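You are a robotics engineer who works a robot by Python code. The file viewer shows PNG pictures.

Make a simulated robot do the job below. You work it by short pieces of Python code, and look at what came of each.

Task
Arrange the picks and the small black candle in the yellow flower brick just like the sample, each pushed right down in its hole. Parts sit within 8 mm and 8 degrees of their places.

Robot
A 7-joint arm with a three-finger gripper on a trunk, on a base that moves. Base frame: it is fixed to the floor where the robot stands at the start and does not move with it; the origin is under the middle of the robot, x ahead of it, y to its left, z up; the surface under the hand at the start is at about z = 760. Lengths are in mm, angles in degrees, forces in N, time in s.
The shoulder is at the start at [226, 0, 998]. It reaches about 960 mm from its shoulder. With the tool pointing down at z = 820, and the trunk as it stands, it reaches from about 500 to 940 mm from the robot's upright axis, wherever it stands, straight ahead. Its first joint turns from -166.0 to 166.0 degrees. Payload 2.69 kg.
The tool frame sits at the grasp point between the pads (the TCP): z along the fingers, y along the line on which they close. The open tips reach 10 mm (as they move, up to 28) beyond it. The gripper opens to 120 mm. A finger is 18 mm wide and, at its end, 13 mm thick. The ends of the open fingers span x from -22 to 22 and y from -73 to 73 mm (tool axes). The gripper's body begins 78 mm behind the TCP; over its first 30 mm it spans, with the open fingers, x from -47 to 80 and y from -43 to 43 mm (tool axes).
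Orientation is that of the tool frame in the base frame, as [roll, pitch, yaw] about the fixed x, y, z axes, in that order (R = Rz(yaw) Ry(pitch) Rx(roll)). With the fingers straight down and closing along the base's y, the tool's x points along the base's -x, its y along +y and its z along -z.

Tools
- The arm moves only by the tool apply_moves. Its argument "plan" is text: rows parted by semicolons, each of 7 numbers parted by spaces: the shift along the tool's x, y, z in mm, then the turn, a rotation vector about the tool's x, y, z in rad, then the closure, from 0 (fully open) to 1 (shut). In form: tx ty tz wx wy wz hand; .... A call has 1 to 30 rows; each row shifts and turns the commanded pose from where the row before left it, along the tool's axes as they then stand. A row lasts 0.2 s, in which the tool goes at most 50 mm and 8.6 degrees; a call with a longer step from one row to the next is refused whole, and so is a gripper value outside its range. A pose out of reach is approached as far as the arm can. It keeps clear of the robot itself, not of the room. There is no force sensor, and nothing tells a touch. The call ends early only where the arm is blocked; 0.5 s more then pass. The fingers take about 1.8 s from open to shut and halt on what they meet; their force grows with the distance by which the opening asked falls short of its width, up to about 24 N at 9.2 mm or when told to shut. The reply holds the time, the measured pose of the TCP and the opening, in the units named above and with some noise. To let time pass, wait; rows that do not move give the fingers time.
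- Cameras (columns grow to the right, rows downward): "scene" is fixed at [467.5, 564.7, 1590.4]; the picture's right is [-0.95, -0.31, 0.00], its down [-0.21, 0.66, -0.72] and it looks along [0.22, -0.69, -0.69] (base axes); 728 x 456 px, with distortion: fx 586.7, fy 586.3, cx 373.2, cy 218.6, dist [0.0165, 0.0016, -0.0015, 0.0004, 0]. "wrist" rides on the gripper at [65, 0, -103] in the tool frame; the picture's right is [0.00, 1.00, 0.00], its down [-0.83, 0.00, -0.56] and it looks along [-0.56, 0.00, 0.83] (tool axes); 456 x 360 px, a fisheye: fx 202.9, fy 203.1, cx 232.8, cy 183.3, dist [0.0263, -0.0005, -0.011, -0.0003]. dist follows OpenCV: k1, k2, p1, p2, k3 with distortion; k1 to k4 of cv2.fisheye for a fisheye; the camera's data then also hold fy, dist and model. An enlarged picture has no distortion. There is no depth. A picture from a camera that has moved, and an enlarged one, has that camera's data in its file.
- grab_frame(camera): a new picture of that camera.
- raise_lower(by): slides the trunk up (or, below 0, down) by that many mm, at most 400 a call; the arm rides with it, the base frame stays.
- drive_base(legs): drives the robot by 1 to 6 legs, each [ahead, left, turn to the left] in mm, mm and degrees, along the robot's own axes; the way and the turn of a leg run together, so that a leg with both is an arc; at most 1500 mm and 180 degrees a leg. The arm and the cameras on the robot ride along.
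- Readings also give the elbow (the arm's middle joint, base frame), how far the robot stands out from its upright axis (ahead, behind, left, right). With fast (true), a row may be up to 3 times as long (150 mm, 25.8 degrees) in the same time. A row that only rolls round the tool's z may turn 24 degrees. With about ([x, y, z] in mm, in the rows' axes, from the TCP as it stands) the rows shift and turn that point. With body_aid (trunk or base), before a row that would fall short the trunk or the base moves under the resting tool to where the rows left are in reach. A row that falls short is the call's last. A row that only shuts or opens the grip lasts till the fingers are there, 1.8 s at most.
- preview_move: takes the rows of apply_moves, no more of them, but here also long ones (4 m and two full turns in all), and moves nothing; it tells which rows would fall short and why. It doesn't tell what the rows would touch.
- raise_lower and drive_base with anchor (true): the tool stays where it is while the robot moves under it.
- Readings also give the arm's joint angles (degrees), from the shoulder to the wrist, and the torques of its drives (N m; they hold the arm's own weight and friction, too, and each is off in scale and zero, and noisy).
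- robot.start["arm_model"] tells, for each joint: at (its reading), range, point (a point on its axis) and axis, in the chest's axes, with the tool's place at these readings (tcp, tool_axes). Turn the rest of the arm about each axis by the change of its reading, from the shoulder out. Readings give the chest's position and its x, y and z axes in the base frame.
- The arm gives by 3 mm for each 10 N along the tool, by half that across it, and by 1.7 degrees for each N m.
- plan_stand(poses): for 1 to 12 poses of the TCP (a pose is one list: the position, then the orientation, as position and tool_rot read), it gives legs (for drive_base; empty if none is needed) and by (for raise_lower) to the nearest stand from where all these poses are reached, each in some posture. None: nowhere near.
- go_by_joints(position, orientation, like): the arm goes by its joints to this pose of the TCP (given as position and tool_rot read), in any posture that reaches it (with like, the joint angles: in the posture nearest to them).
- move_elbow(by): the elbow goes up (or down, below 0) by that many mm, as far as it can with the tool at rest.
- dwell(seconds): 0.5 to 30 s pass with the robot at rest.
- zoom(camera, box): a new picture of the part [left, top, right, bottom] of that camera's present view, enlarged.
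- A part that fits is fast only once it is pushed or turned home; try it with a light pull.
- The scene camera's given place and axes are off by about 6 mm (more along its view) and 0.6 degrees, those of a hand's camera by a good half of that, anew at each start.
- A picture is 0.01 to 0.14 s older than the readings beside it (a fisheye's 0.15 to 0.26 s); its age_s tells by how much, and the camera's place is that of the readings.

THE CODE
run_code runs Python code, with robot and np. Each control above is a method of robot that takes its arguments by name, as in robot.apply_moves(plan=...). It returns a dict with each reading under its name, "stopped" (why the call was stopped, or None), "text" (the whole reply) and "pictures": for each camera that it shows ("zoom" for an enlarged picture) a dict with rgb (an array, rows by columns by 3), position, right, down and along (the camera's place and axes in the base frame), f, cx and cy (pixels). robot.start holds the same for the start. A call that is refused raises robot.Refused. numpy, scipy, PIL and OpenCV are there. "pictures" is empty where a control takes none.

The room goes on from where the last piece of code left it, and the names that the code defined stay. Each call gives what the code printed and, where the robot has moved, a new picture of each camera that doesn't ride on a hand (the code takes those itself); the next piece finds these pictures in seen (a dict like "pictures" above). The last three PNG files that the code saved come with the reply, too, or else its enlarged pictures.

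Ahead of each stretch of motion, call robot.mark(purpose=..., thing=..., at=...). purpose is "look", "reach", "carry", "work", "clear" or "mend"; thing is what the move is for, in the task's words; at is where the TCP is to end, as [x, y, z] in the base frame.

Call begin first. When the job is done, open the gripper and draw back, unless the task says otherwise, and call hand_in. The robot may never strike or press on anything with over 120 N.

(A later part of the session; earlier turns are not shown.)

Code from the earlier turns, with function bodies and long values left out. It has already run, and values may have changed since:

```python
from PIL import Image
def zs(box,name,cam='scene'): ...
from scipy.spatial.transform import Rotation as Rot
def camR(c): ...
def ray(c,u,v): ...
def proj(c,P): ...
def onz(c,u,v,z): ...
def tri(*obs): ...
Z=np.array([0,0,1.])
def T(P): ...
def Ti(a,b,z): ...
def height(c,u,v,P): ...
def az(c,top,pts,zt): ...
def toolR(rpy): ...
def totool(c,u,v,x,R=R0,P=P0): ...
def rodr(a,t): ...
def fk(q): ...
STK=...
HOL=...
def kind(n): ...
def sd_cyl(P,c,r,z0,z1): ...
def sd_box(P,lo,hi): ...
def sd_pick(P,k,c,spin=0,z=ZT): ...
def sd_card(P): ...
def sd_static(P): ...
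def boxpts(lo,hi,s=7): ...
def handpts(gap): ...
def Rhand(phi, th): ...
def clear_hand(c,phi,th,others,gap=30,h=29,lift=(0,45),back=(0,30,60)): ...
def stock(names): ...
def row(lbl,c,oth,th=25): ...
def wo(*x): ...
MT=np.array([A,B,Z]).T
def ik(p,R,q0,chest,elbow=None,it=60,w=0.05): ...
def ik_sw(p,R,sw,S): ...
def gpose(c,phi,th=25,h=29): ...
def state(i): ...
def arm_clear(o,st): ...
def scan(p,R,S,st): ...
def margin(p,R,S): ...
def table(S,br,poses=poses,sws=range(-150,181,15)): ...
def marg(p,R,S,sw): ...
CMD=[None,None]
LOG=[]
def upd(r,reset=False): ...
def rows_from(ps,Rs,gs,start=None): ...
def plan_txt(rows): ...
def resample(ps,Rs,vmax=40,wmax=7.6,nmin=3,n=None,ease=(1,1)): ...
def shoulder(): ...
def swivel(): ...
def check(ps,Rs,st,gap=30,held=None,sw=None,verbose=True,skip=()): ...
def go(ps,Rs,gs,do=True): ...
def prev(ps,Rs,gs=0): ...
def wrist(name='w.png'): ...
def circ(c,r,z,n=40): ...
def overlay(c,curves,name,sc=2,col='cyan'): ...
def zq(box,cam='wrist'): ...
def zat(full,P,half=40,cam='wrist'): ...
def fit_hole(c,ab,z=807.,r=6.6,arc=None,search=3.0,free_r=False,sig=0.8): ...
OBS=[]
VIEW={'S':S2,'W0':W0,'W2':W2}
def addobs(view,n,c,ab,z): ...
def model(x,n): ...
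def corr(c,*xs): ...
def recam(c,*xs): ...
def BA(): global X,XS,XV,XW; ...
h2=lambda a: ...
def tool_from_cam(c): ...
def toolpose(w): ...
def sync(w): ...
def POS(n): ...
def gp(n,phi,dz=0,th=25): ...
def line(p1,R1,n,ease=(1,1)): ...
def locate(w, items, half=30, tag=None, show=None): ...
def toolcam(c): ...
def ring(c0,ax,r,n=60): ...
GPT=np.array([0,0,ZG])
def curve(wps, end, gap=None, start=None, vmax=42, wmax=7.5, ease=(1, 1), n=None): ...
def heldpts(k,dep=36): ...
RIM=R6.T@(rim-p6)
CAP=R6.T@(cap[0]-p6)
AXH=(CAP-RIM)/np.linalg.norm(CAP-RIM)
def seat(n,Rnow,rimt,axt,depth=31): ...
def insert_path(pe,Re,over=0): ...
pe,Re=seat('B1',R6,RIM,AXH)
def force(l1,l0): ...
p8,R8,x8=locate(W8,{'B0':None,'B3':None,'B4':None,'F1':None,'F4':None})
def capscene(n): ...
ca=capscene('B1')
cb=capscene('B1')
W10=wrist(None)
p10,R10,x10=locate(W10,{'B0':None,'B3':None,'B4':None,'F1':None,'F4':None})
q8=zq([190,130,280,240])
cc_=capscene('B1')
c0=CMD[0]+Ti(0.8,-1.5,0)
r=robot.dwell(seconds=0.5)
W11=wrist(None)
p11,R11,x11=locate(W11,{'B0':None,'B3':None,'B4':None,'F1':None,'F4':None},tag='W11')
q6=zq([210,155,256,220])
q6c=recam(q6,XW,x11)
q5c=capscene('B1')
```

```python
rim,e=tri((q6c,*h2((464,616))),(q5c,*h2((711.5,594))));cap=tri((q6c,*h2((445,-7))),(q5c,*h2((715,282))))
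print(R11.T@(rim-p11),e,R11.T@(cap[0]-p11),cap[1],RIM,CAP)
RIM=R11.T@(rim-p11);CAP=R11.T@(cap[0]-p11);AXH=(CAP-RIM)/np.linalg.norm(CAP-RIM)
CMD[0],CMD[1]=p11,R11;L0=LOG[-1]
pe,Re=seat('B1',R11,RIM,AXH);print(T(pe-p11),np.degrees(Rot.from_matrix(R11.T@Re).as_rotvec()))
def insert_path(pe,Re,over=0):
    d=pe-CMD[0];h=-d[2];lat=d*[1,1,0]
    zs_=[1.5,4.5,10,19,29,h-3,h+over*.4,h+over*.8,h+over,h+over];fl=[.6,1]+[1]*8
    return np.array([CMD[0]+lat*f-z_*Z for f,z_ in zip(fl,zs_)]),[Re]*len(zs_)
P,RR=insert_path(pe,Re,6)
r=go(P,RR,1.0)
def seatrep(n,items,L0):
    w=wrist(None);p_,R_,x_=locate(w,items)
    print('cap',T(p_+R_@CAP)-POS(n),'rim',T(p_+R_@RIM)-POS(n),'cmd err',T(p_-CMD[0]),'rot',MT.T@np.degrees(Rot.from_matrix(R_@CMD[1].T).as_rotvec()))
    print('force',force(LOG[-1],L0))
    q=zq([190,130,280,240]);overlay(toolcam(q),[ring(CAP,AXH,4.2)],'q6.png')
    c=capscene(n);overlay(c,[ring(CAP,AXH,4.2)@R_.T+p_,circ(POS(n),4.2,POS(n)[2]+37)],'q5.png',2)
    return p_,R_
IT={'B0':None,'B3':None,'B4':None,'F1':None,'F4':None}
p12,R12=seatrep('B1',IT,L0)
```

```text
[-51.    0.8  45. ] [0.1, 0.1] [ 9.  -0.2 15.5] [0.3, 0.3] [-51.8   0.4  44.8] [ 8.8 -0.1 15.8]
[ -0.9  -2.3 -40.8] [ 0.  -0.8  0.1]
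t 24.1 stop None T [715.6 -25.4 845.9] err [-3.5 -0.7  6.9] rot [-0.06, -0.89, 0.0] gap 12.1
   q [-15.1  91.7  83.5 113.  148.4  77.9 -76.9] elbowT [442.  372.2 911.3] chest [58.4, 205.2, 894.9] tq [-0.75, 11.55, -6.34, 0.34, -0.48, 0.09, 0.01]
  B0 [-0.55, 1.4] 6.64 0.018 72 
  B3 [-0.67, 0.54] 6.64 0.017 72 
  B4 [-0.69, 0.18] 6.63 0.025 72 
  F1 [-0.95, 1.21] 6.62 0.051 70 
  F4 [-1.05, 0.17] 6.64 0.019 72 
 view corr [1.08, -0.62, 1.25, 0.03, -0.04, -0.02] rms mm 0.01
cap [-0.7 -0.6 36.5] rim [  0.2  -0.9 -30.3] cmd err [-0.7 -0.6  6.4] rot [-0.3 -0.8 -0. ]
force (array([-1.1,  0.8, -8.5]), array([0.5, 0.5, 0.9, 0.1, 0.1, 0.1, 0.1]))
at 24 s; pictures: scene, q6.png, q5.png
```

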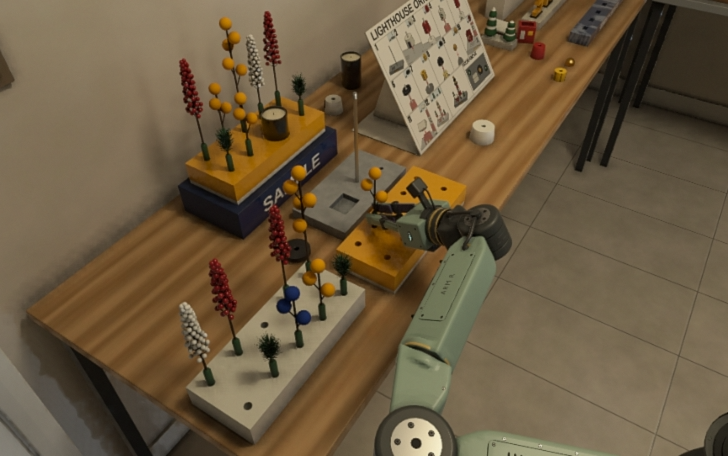

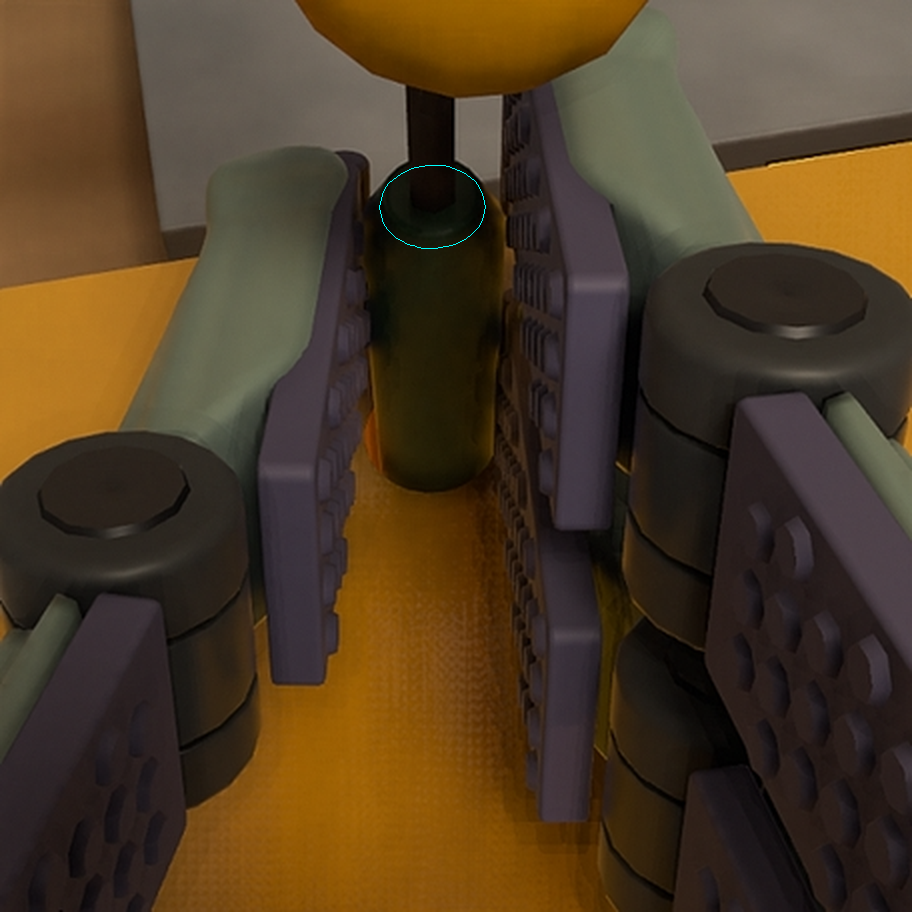

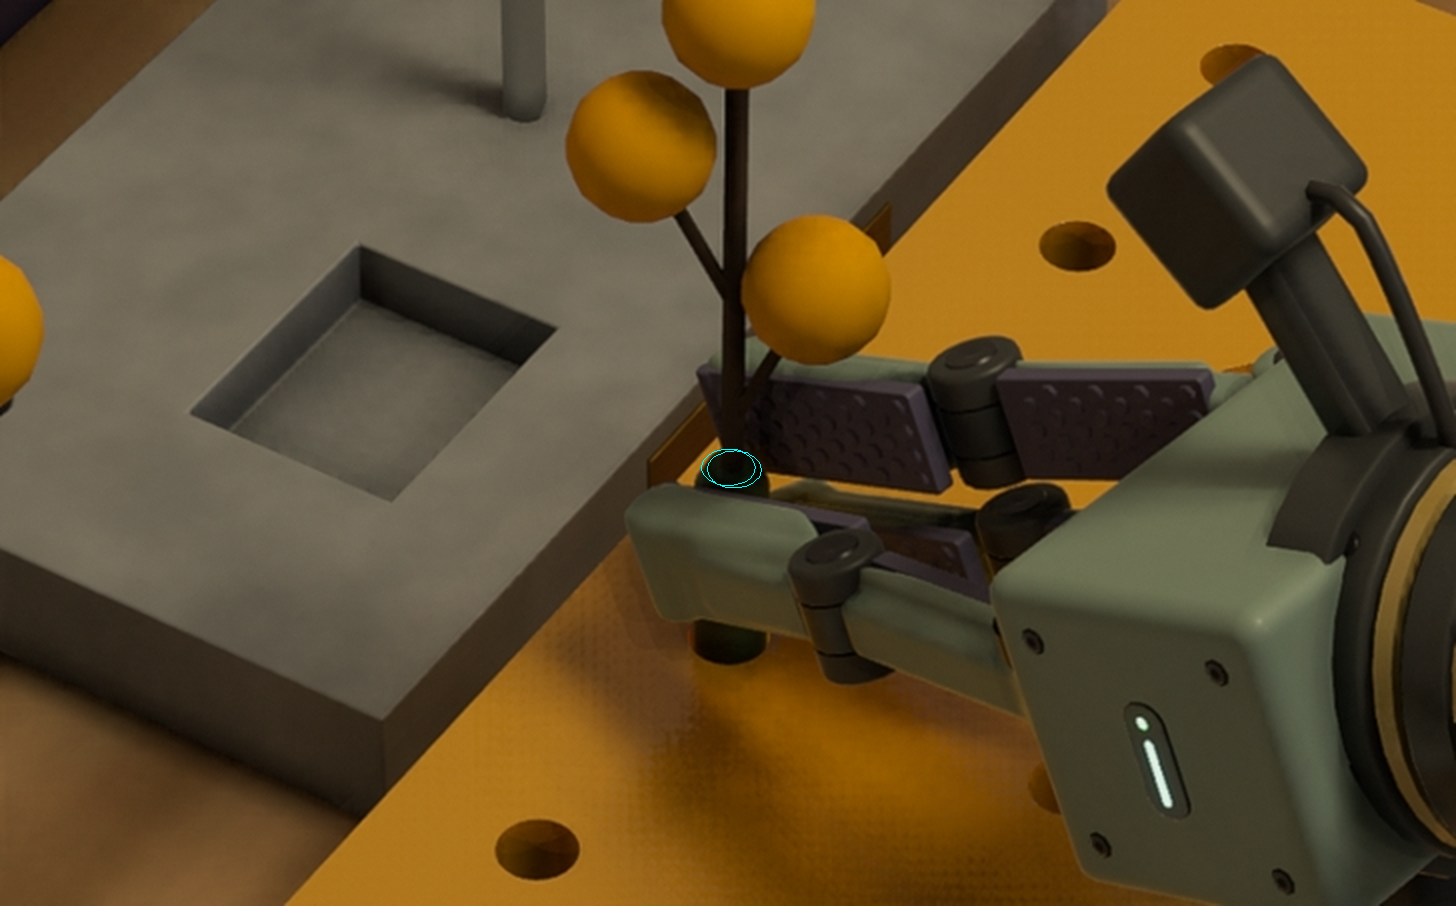

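```python
def rotabout(p_,R_,pt,rv):
    Q=Rot.from_rotvec(np.radians(rv)).as_matrix();g=p_+R_@pt;return g-Q@R_@pt,Q@R_
cs,Rs_=CMD[0].copy(),CMD[1].copy()
pp,Rp=rotabout(cs-8.5*Z,Rs_,GPT,MT@np.array([0.3,1.2,0]))
P,RR=line(pp,Rp,3);P=np.vstack([P,P[-1:]]);RR=np.vstack([RR,RR[-1:]])
r=go(P,RR,1.0)
p13,R13=seatrep('B1',IT,L0)
```

```text
t 25.0 stop None T [715.5 -25.6 845.8] err [-3.7 -0.9 14.9] rot [-0.42, -1.97, 0.22] gap 12.1
   q [-14.9  91.4  83.4 112.8 148.5  78.  -76.9] elbowT [448.  370.4 909.8] chest [58.0, 204.3, 895.6] tq [0.63, 5.15, 2.33, 1.65, -3.23, 0.83, -0.02]
  B0 [-0.63, 1.38] 6.64 0.016 72 
  B3 [-0.64, 0.66] 6.63 0.016 72 
  B4 [-0.62, 0.34] 6.62 0.026 72 
  F1 [-0.99, 1.18] 6.62 0.055 68 
  F4 [-0.98, 0.31] 6.62 0.019 72 
 view corr [1.01, -0.69, 1.17, 0.03, -0.01, 0.01] rms mm 0.02
cap [-0.7 -0.7 36.4] rim [  0.1  -1.2 -30.5] cmd err [-0.9 -0.7 14.4] rot [-0.7 -1.9  0.1]
force (array([ -2.1,   0.2, -22.5]), array([1.3, 0.2, 2.2, 0.8, 0.6, 0.3, 0. ]))
at 25 s; pictures: scene, q6.png, q5.png
```

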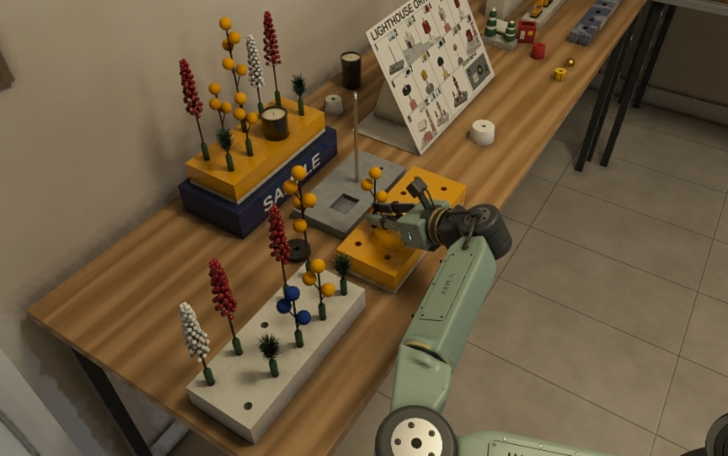

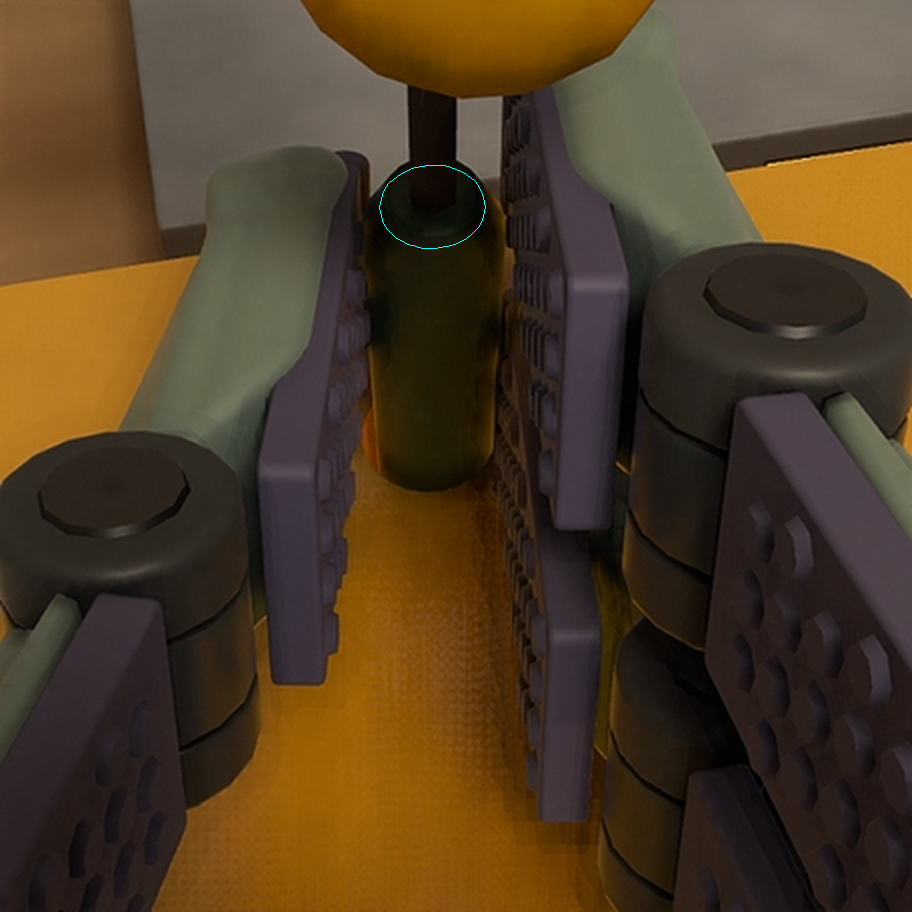

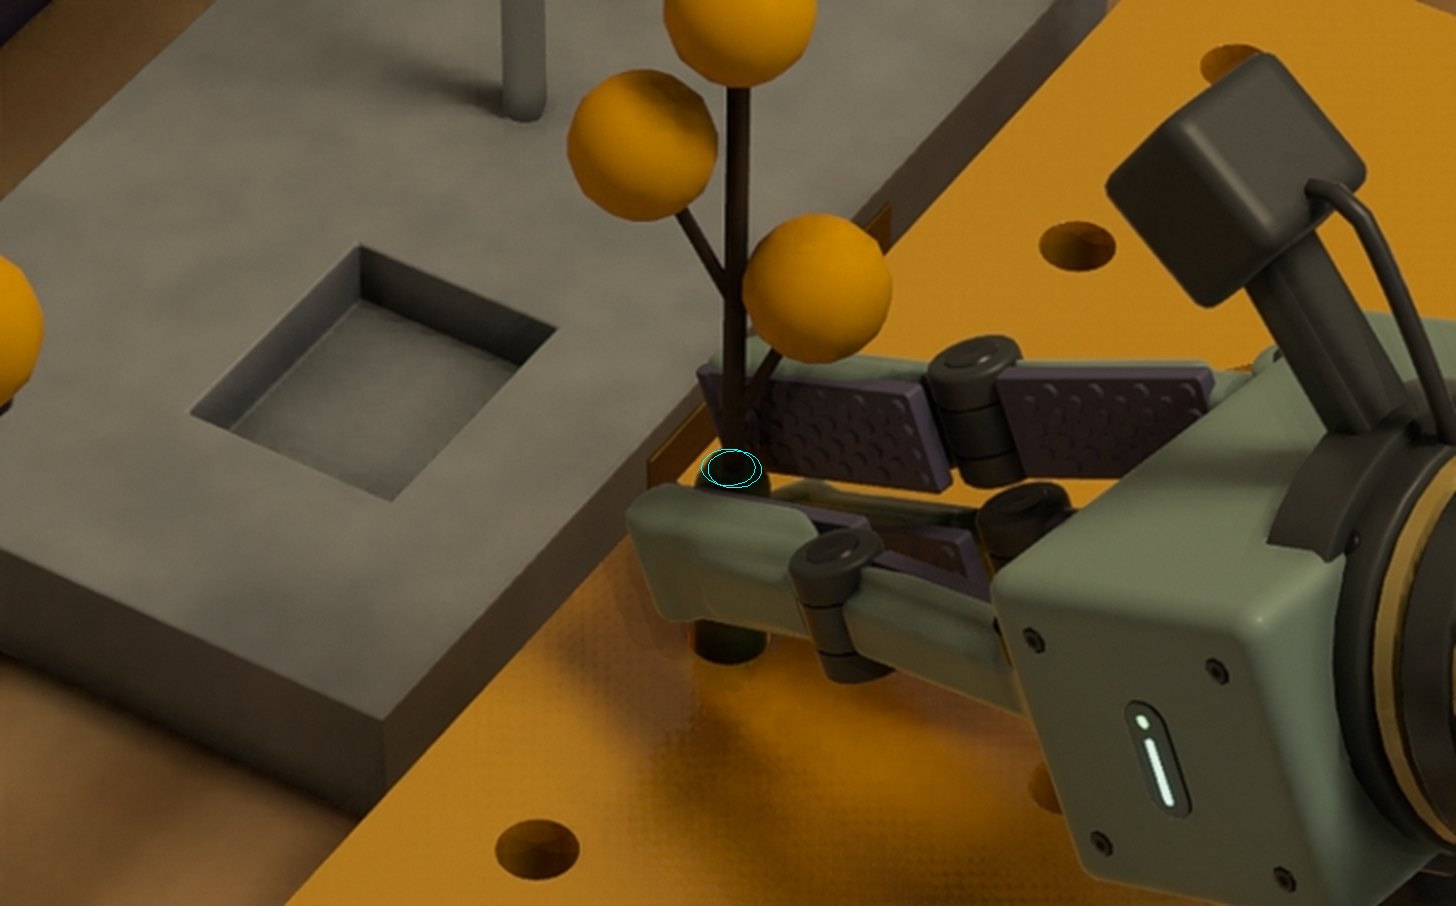

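```python
pn=pe+0.4*Z
P,RR=line(pn+4*Z,Re,4);P=np.vstack([P,P[-1:]]);RR=np.vstack([RR,RR[-1:]])
r=go(P,RR,1.0)
p14,R14=seatrep('B1',IT,L0)
```

```text
t 26.2 stop None T [715.8 -25.1 849.8] err [-3.3 -0.5  0.4] rot [0.27, 0.26, 0.19] gap 12.1
   q [-14.7  92.2  82.5 112.4 146.4  78.7 -76. ] elbowT [441.9 366.8 911.9] chest [59.0, 203.8, 895.6] tq [0.7, 16.4, -12.72, 1.33, 1.36, -1.13, -0.05]
  B0 [-1.47, 2.07] 6.6 0.017 72 
  B3 [-1.38, 2.26] 6.6 0.017 72 
  B4 [-1.35, 2.31] 6.58 0.02 72 
  F1 [-1.45, 2.12] 6.57 0.051 66 
  F4 [-1.26, 2.07] 6.59 0.019 72 
 view corr [1.74, -1.35, 0.77, 0.1, 0.02, 0.04] rms mm 0.02
cap [-0.6 -0.9 39. ] rim [ -1.   -0.9 -27.9] cmd err [-0.6 -1.  -1.2] rot [0.  0.4 0.2]
force (array([-3.3, -1.3,  2.4]), array([ 0.1,  0.8,  0.3, -0.3, -0.1, -0. ,  0. ]))
at 26 s; pictures: scene, q6.png, q5.png
```

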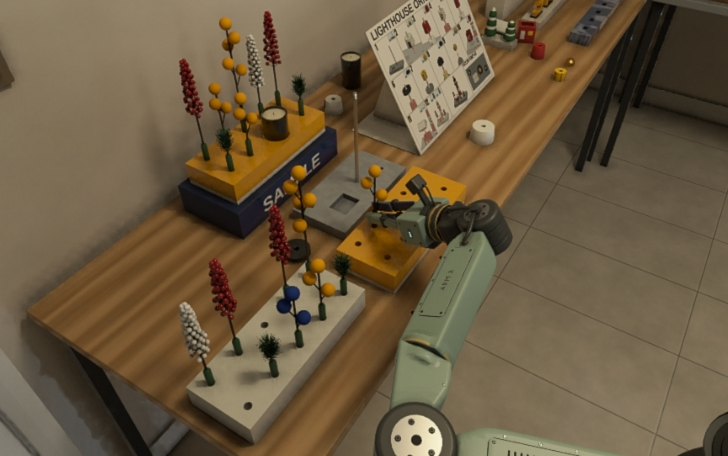

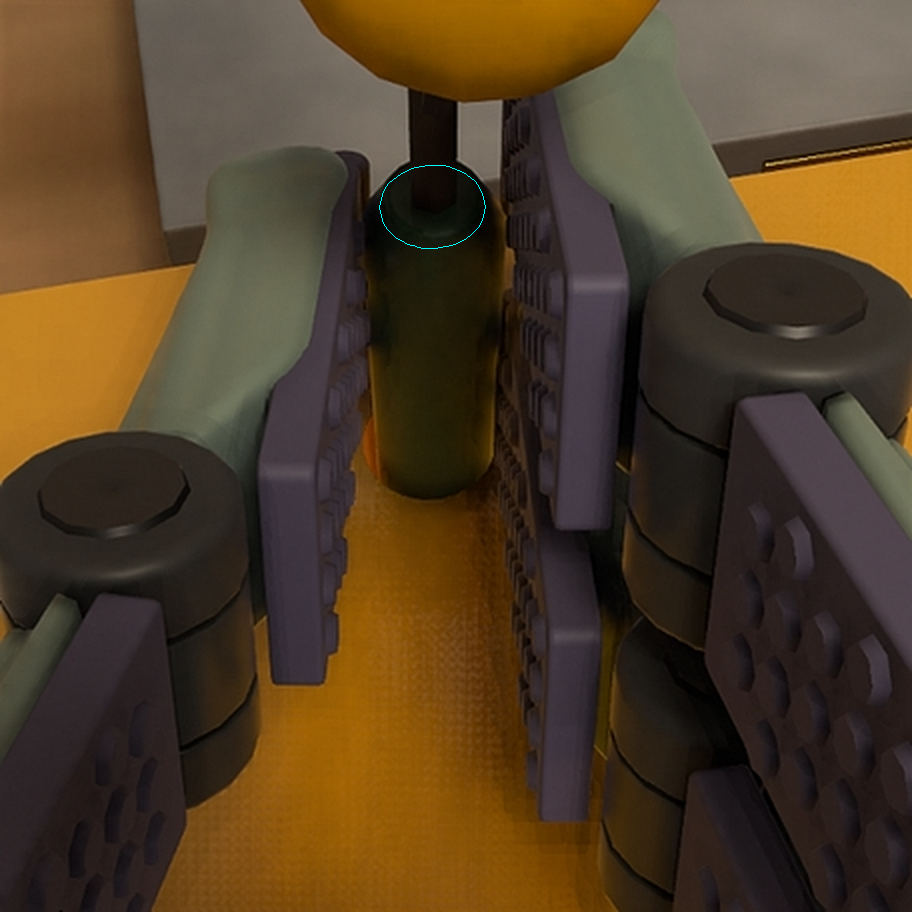

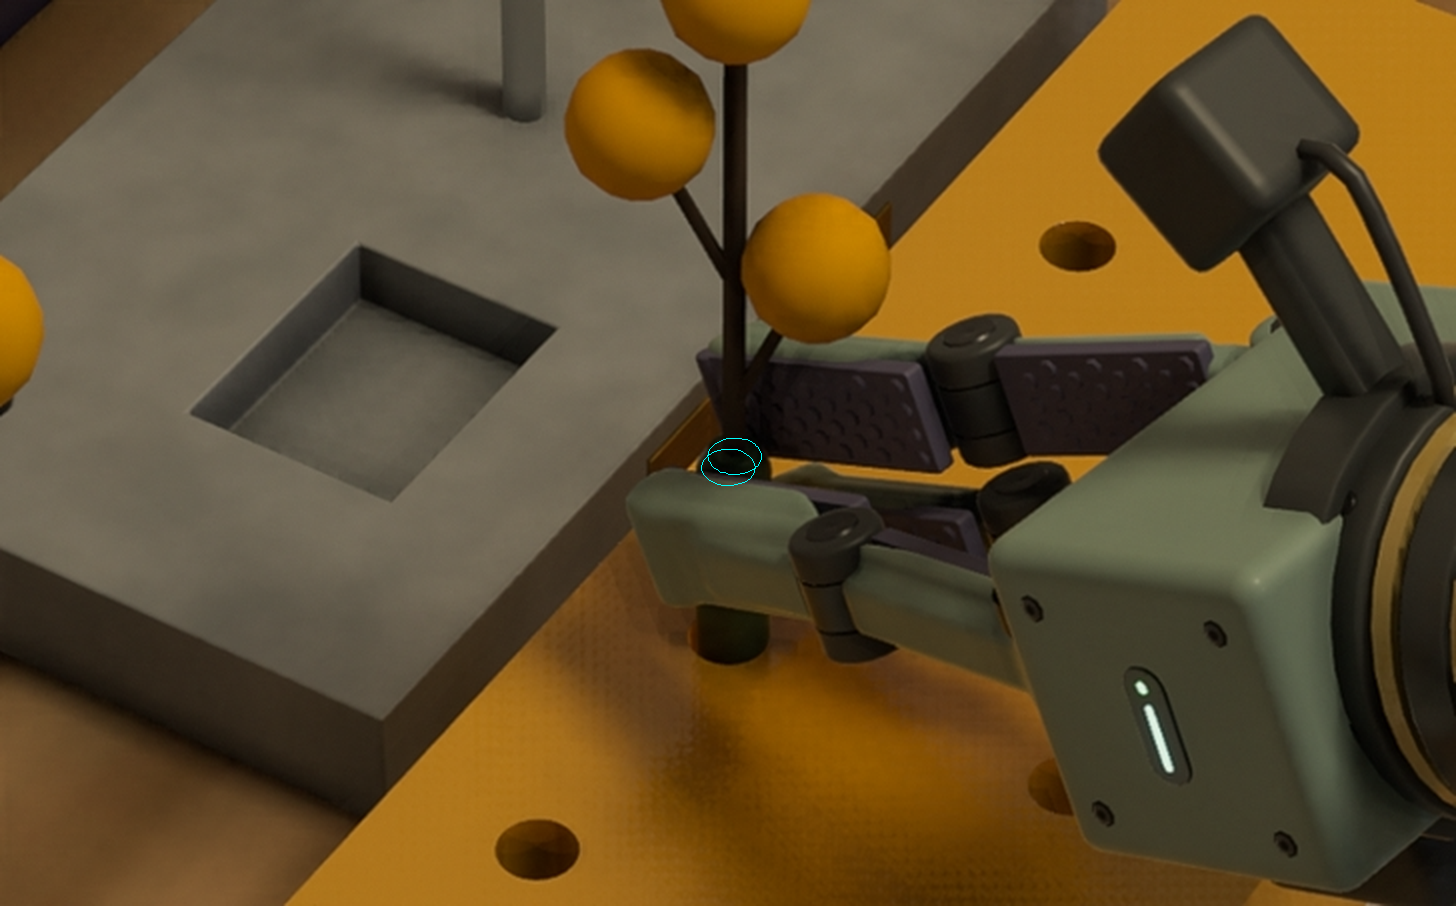

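```python
ST=stock([n for n in STK if n!='y3a']);ST['B1']=('y3',HOL['B1'],-4)
def pre(n,phi,back=58,th=25):
    p_,R_=gp(n,phi,th=th);return p_-back*R_[:,2]+1.5*Z,R_
def gpT(p_,R_): return T(p_+R_@GPT)
def hold(P,RR,k=2): return np.vstack([P]+[P[-1:]]*k),np.vstack([RR]+[RR[-1:]]*k)
end=pre('white',-18);st0=(pn,Re);g0=gpT(*st0);print(g0,gpT(*end))
P,RR=curve([gpT(pn-55*Re[:,2],Re),(625,90,880),(612,300,882),tuple(gpT(end[0]-60*end[1][:,2],end[1]))+(-18,)],end,start=st0)
prev(P,RR,.74);check(P,RR,ST,gap=31,sw=100)
print(np.array([gpT(a,b) for a,b in zip(P,RR)]))
```

```text
[737.1 -28.3 836.4] [724.8 402.1 859.7]
rows 16 max 39.5 0.7
every row is in reach
clear: [(('hand', 'brick'), (7.4, 0)), (('hand', 'B1'), (9.3, 0)), (('hand', 'white'), (20.1, 15)), (('hand', 'holder'), (26.9, 15)), (('hand', 'pine1'), (27.0, 12)), (('hand', 'pine2'), (33.0, 5))]
[[728.5 -26.1 840.7]
 [703.7 -15.  852.3]
 [675.4   9.6 864. ]
 [653.6  41.5 871.3]
 [638.4  77.6 875.8]
 [628.5 115.7 878.6]
 [622.2 154.6 880.2]
 [618.6 193.9 881. ]
 [617.4 233.3 881.4]
 [619.3 272.7 881.9]
 [625.6 311.6 882.5]
 [637.6 349.  883.3]
 [657.6 382.6 882.9]
 [688.9 404.  875. ]
 [716.2 404.4 863.9]
 [724.8 402.1 859.7]]
at 26 s; pictures: scene
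```

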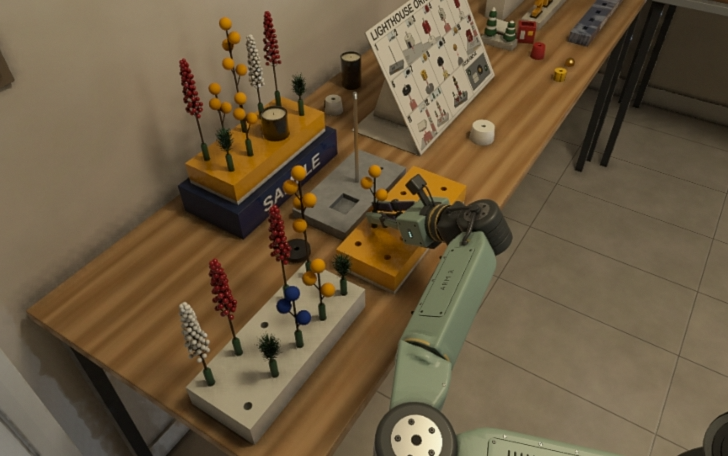

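```python
robot.mark(purpose='work',thing='yellow three-ball pick',at=[float(v) for v in pn])
r=go([pn-1*Z,pn-5*Z,pn-5*Z],[Re]*3,1.0)
robot.mark(purpose='clear',thing='yellow three-ball pick',at=[float(v) for v in pn-40*Re[:,2]])
r=go([pn+.3*Z,pn+.3*Z],[Re]*2,[1.0,0.74])
robot.mark(purpose='reach',thing='white berry pick',at=[float(v) for v in gp('white',-18)[0]])
r=go(*hold(P,RR),0.74)
w=wrist('w.png')
pa,Ra,xa=locate(w,{'white':90,'red1':90,'y3a':None,'pine1':80,'blue':90,'y3b':90,'red2':80,'empty':None},tag='Wa')
print('cmd err',T(pa-CMD[0]),MT.T@np.degrees(Rot.from_matrix(Ra@CMD[1].T).as_rotvec()))
c=capscene('B1');overlay(c,[circ(POS('B1'),4.2,POS('B1')[2]+37)],'q5.png',2)
```

```text
t 27.1 stop None T [715.2 -24.7 845.8] err [-3.9 -0.1  5.4] rot [-0.05, -0.28, 0.03] gap 12.1
   q [-14.9  91.6  83.  112.9 147.7  78.4 -76.5] elbowT [442.6 372.1 909.4] chest [58.6, 203.9, 895.9] tq [-0.26, 12.4, -8.2, 0.98, 0.03, -0.65, -0.14]
t 28.0 stop None T [717.  -24.1 846.5] err [-2.1  0.5  0.8] rot [0.05, 0.11, 0.13] gap 31.0
   q [-14.7  91.7  82.7 112.4 147.   78.4 -76.2] elbowT [445.3 370.2 910.7] chest [58.9, 203.7, 895.8] tq [-0.89, 15.01, -11.68, -0.18, 1.31, -0.43, 0.02]
t 31.7 stop None T [704.1 408.6 866.6] err [-3.1  0.7 -1.8] rot [-0.11, 0.35, -0.05] gap 31.0
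   q [-70.9  79.2  71.7 111.2 102.4  46.5  -9. ] elbowT [180.8 585.4 839.1] chest [58.7, 204.5, 898.0] tq [-0.73, 14.03, -11.92, 1.55, 0.26, -2.17, -0.01]
  white [-0.16, -0.23] 6.65 0.025 49 
  red1 [-0.32, -0.49] 6.65 0.027 42 
  y3a [-0.44, -0.01] 6.61 0.025 48 
  pine1 [-0.43, -2.93] 6.65 0.255 44 DROP
  blue [-0.78, -0.49] 6.65 0.025 48 
  y3b [-0.89, -0.76] 6.65 0.034 50 
  red2 [-1.98, -0.2] 6.65 0.315 33 DROP
  empty [-0.49, -0.69] 6.59 0.033 72 
 view corr [0.07, -0.24, 0.82, -0.01, -0.07, -0.12] rms mm 0.01
cmd err [-0.2  0.3 -1.2] [-0.2  0.3  0.2]
at 32 s; pictures: scene, w.png, q5.png
```

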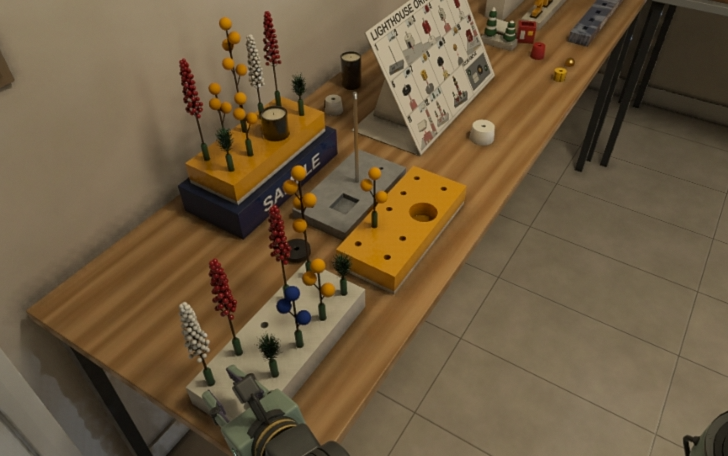

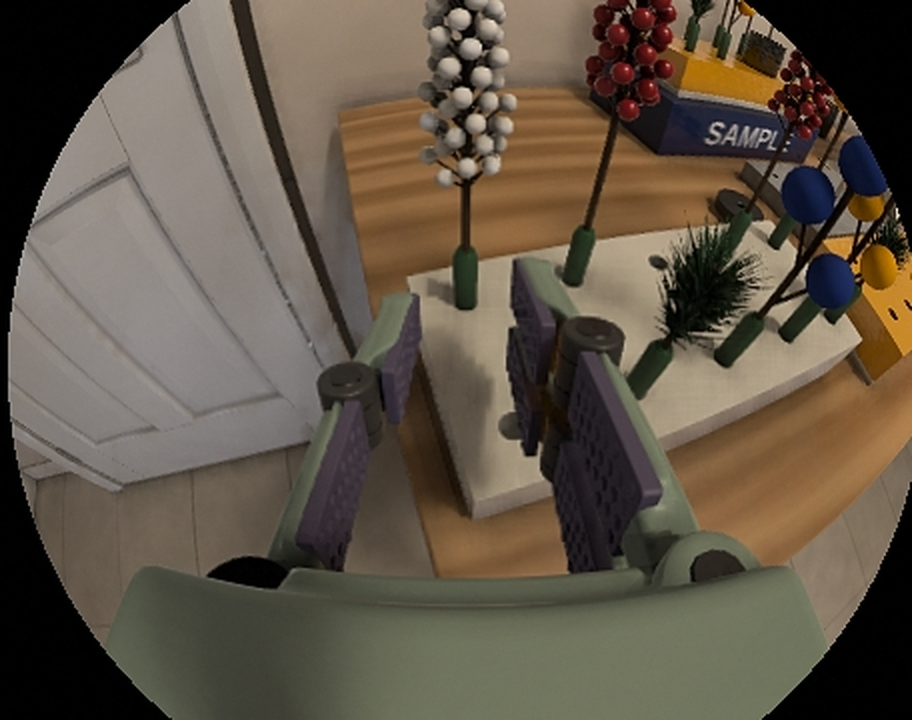

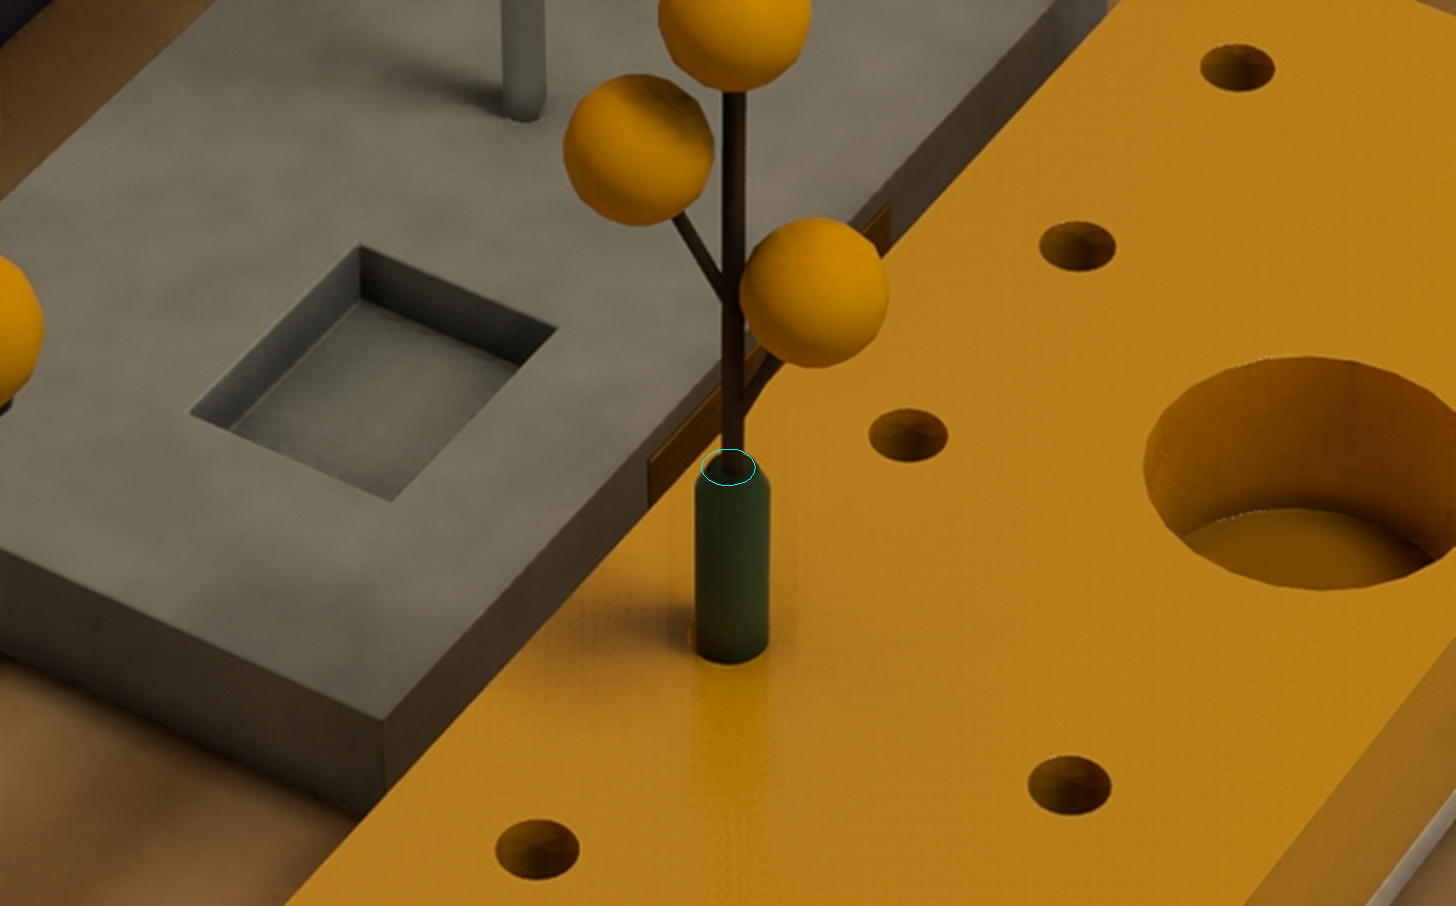

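```python
def grasp(n,phi,pa,Ra,th=25):
    CMD[0],CMD[1]=pa,Ra;pg,Rg=gp(n,phi,th=th)
    P,RR=line(pg,Rg,5);P,RR=hold(P,RR,2)
    return go(P,RR,[.74]*5+[.82,1.0])
def inhand(n,items,tag=None):
    global RIM,CAP,AXH
    w=wrist(None);p_,R_,x_=locate(w,items,tag=tag)
    print('cmd err',T(p_-CMD[0]),MT.T@np.degrees(Rot.from_matrix(R_@CMD[1].T).as_rotvec()))
    RIM=R_.T@(MT@POS(n)-31*Z-p_);CAP=R_.T@(MT@POS(n)+36*Z-p_);print('rim,cap in tool',RIM,CAP)
    RIM[1]=0.4;CAP[1]=-0.1;AXH=(CAP-RIM)/np.linalg.norm(CAP-RIM)
    q=zq([190,130,280,240]);overlay(toolcam(q),[ring(CAP,AXH,4.2)],'q6.png')
    return p_,R_
r=grasp('white',-18,pa,Ra)
pb,Rb=inhand('white',{'red1':90,'blue':90,'y3b':90,'empty':None,'red2':80},'Wb')
end=gp('B3',-10,dz=43);del ST['white']
g0=gpT(CMD[0],CMD[1]);d_=Rhand(-18,0)[:,2]
def lift(dz=46):
    return np.array([CMD[0]+z_*Z for z_ in (4,14,28)]),np.array([CMD[1]]*3)
Pl,Rl=lift()
P,RR=curve([g0+[0,0,58],g0-70*d_+[0,0,62],(625,400,898),(618,280,900),(626,100,900),(670,-110,900)],end,start=(Pl[-1],Rl[-1]),ease=(0,1))
P=np.vstack([Pl,P]);RR=np.vstack([Rl,RR])
prev(P,RR,1);check(P[3:],RR[3:],ST,gap=12,held=heldpts('white'),sw=100)
print(np.array([gpT(a,b) for a,b in zip(P,RR)]))
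```

```text
t 34.2 stop None T [755.6 390.6 843.7] err [-1.6 -1.1  1.3] rot [0.21, -0.17, -0.16] gap 12.3
   q [-63.5  78.4  74.  104.4 107.3  43.6  -9.8] elbowT [225.3 571.2 838.9] chest [58.8, 204.5, 898.0] tq [-0.97, 15.69, -11.9, 1.75, 0.24, -2.18, 0.0]
  red1 [-1.92, -0.47] 6.65 0.026 47 
  blue [1.17, 1.44] 6.65 0.168 44 DROP
  y3b [-2.54, -0.85] 6.65 0.257 33 DROP
  empty [-1.93, -0.27] 6.58 0.04 72 
  red2 [-1.8, -0.19] 6.65 0.022 50 
 view corr [-1.06, -1.21, 0.17, 0.06, -0.07, 0.03] rms mm 0.02
cmd err [ 0.5 -0.3  1.5] [ 0.1 -0.1  0.1]
rim,cap in tool [-52.9  -0.   44.5] [ 7.8 -0.2 16.2]
rows 22 max 40.7 1.5
every row is in reach
clear: [(('held', 'brick'), (7.4, 18)), (('held', 'holder'), (20.2, 0)), (('hand', 'red1'), (26.5, 0)), (('held', 'red1'), (32.0, 0))]
[[ 774.8  385.9  837.7]
 [ 774.8  385.9  847.7]
 [ 774.8  385.9  861.7]
 [ 753.7  392.8  891.8]
 [ 714.5  402.9  895.1]
 [ 674.   404.3  896.7]
 [ 637.5  389.7  897.8]
 [ 622.7  352.5  898.8]
 [ 620.3  312.   899.4]
 [ 619.9  271.4  899.8]
 [ 620.5  230.8  899.9]
 [ 622.   190.2  900. ]
 [ 624.6  149.6  900. ]
 [ 628.8  109.2  900. ]
 [ 634.5   68.9  900. ]
 [ 641.3   28.9  900. ]
 [ 649.3  -11.   900. ]
 [ 660.6  -50.   898.8]
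 [ 677.7  -86.6  895.4]
 [ 702.2 -118.2  888.9]
 [ 725.8 -136.   881.8]
 [ 734.4 -140.6  879. ]]
at 34 s; pictures: scene, q6.png
```

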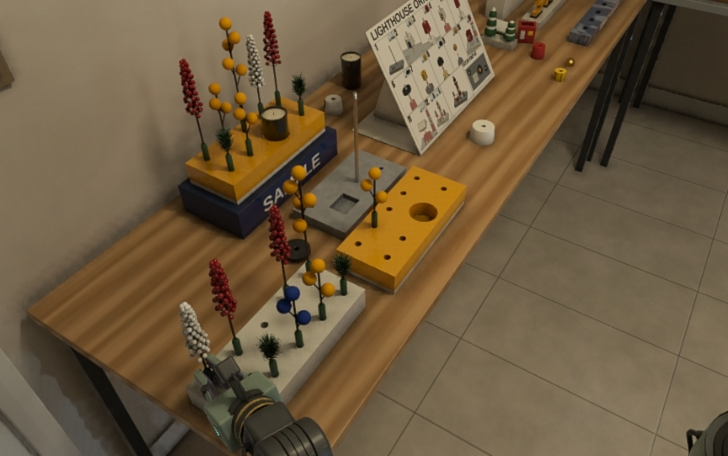

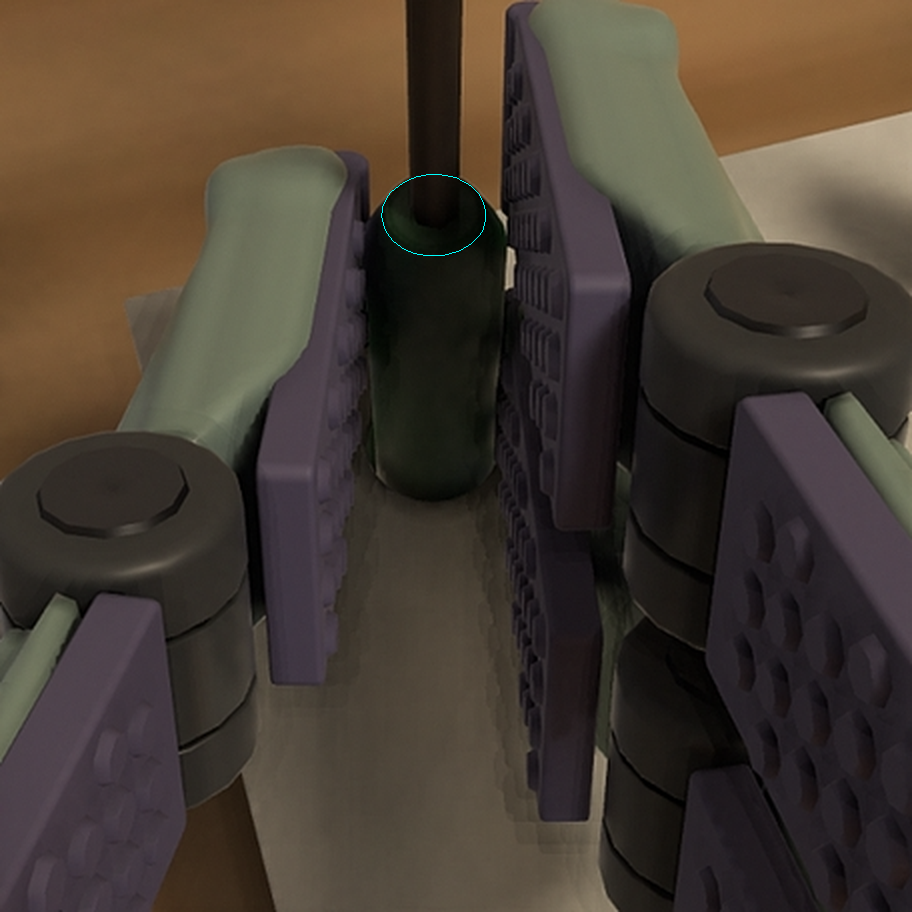

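```python
def lift(): return np.array([CMD[0]+z_*Z for z_ in (4,15,30,44,54)]),np.array([CMD[1]]*5)
def hover(n,phi,h=12.5,th=25): return seat(n,MT@Rhand(phi,th),RIM,AXH,depth=-h)
def carry(wps,end,kd,do=True):
    Pl,Rl=lift()
    P,RR=curve(wps,end,start=(Pl[-1],Rl[-1]))
    check(P,RR,ST,gap=12,held=heldpts(kd),sw=100)
    P,RR=hold(np.vstack([Pl,P]),np.vstack([Rl,RR]),2)
    prev(P,RR,1)
    return P,RR
end=hover('B3',-10)
P,RR=carry([g0-70*d_+[0,0,64],(622,402,899),(618,280,900),(626,100,900),(670,-110,900)],end,'white')
robot.mark(purpose='carry',thing='white berry pick',at=[float(v) for v in gp('B3',-10)[0]])
r=go(P,RR,1.0)
def athole(n,items,tag=None):
    global q6c,q5c,L0
    L0=LOG[-1]
    w=wrist(None);p_,R_,x_=locate(w,items,tag=tag)
    print('rim',T(p_+R_@RIM)-POS(n),'cap',T(p_+R_@CAP)-POS(n),'cmd err',T(p_-CMD[0]),MT.T@np.degrees(Rot.from_matrix(R_@CMD[1].T).as_rotvec()))
    q6=zq([210,150,256,220]);q6c=recam(q6,XW,x_);overlay(q6c,[circ(POS(n),6.6,POS(n)[2]),ring(RIM,AXH,6)@R_.T+p_,ring(CAP,AXH,4.2)@R_.T+p_],'q6.png')
    q5c=capscene(n);overlay(q5c,[ring(RIM,AXH,6)@R_.T+p_,ring(CAP,AXH,4.2)@R_.T+p_],'q5.png',2)
    return p_,R_
IT={'B0':None,'B1':80,'B2':None,'B4':None,'F0':None,'F1':None,'F4':None}
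pc_,Rc_=athole('B3',IT,'Wc')
```

```text
clear: [(('held', 'brick'), (9.3, 19)), (('held', 'holder'), (17.5, 0)), (('hand', 'red1'), (21.3, 0)), (('held', 'red1'), (25.8, 0))]
rows 27 max 39.9 0.7
every row is in reach
t 39.8 stop None T [ 712.2 -137.6  889.5] err [-4.4 -0.  -0.1] rot [0.37, -0.44, -0.39] gap 12.3
   q [  3.5  99.3  85.1  98.4 144.6  82.2 -81.7] elbowT [465.3 256.8 961.9] chest [60.6, 203.5, 900.2] tq [-1.55, 17.14, -11.86, -0.62, 1.33, -0.29, 0.07]
  B0 [-2.09, 2.65] 6.58 0.016 72 
  B1 [-2.0, 2.88] 6.65 0.017 49 
  B2 [-3.0, 1.89] 7.78 0.211 48 DROP
  B4 [-1.1, 2.72] 6.64 0.286 62 DROP
  F0 [-1.95, 2.78] 6.58 0.02 48 
  F1 [-0.62, 0.44] 6.27 0.308 63 DROP
  F4 [-0.66, -0.14] 7.43 0.264 56 DROP
 view corr [2.42, -1.65, 0.58, 0.14, 0.08, 0.05] rms mm 0.03
rim [-1.  -2.2 13.4] cap [-1.5 -2.3 80.4] cmd err [-1.5 -2.2  0.8] [ 0.1 -0.4 -0.3]
at 40 s; pictures: scene, q6.png, q5.png
```

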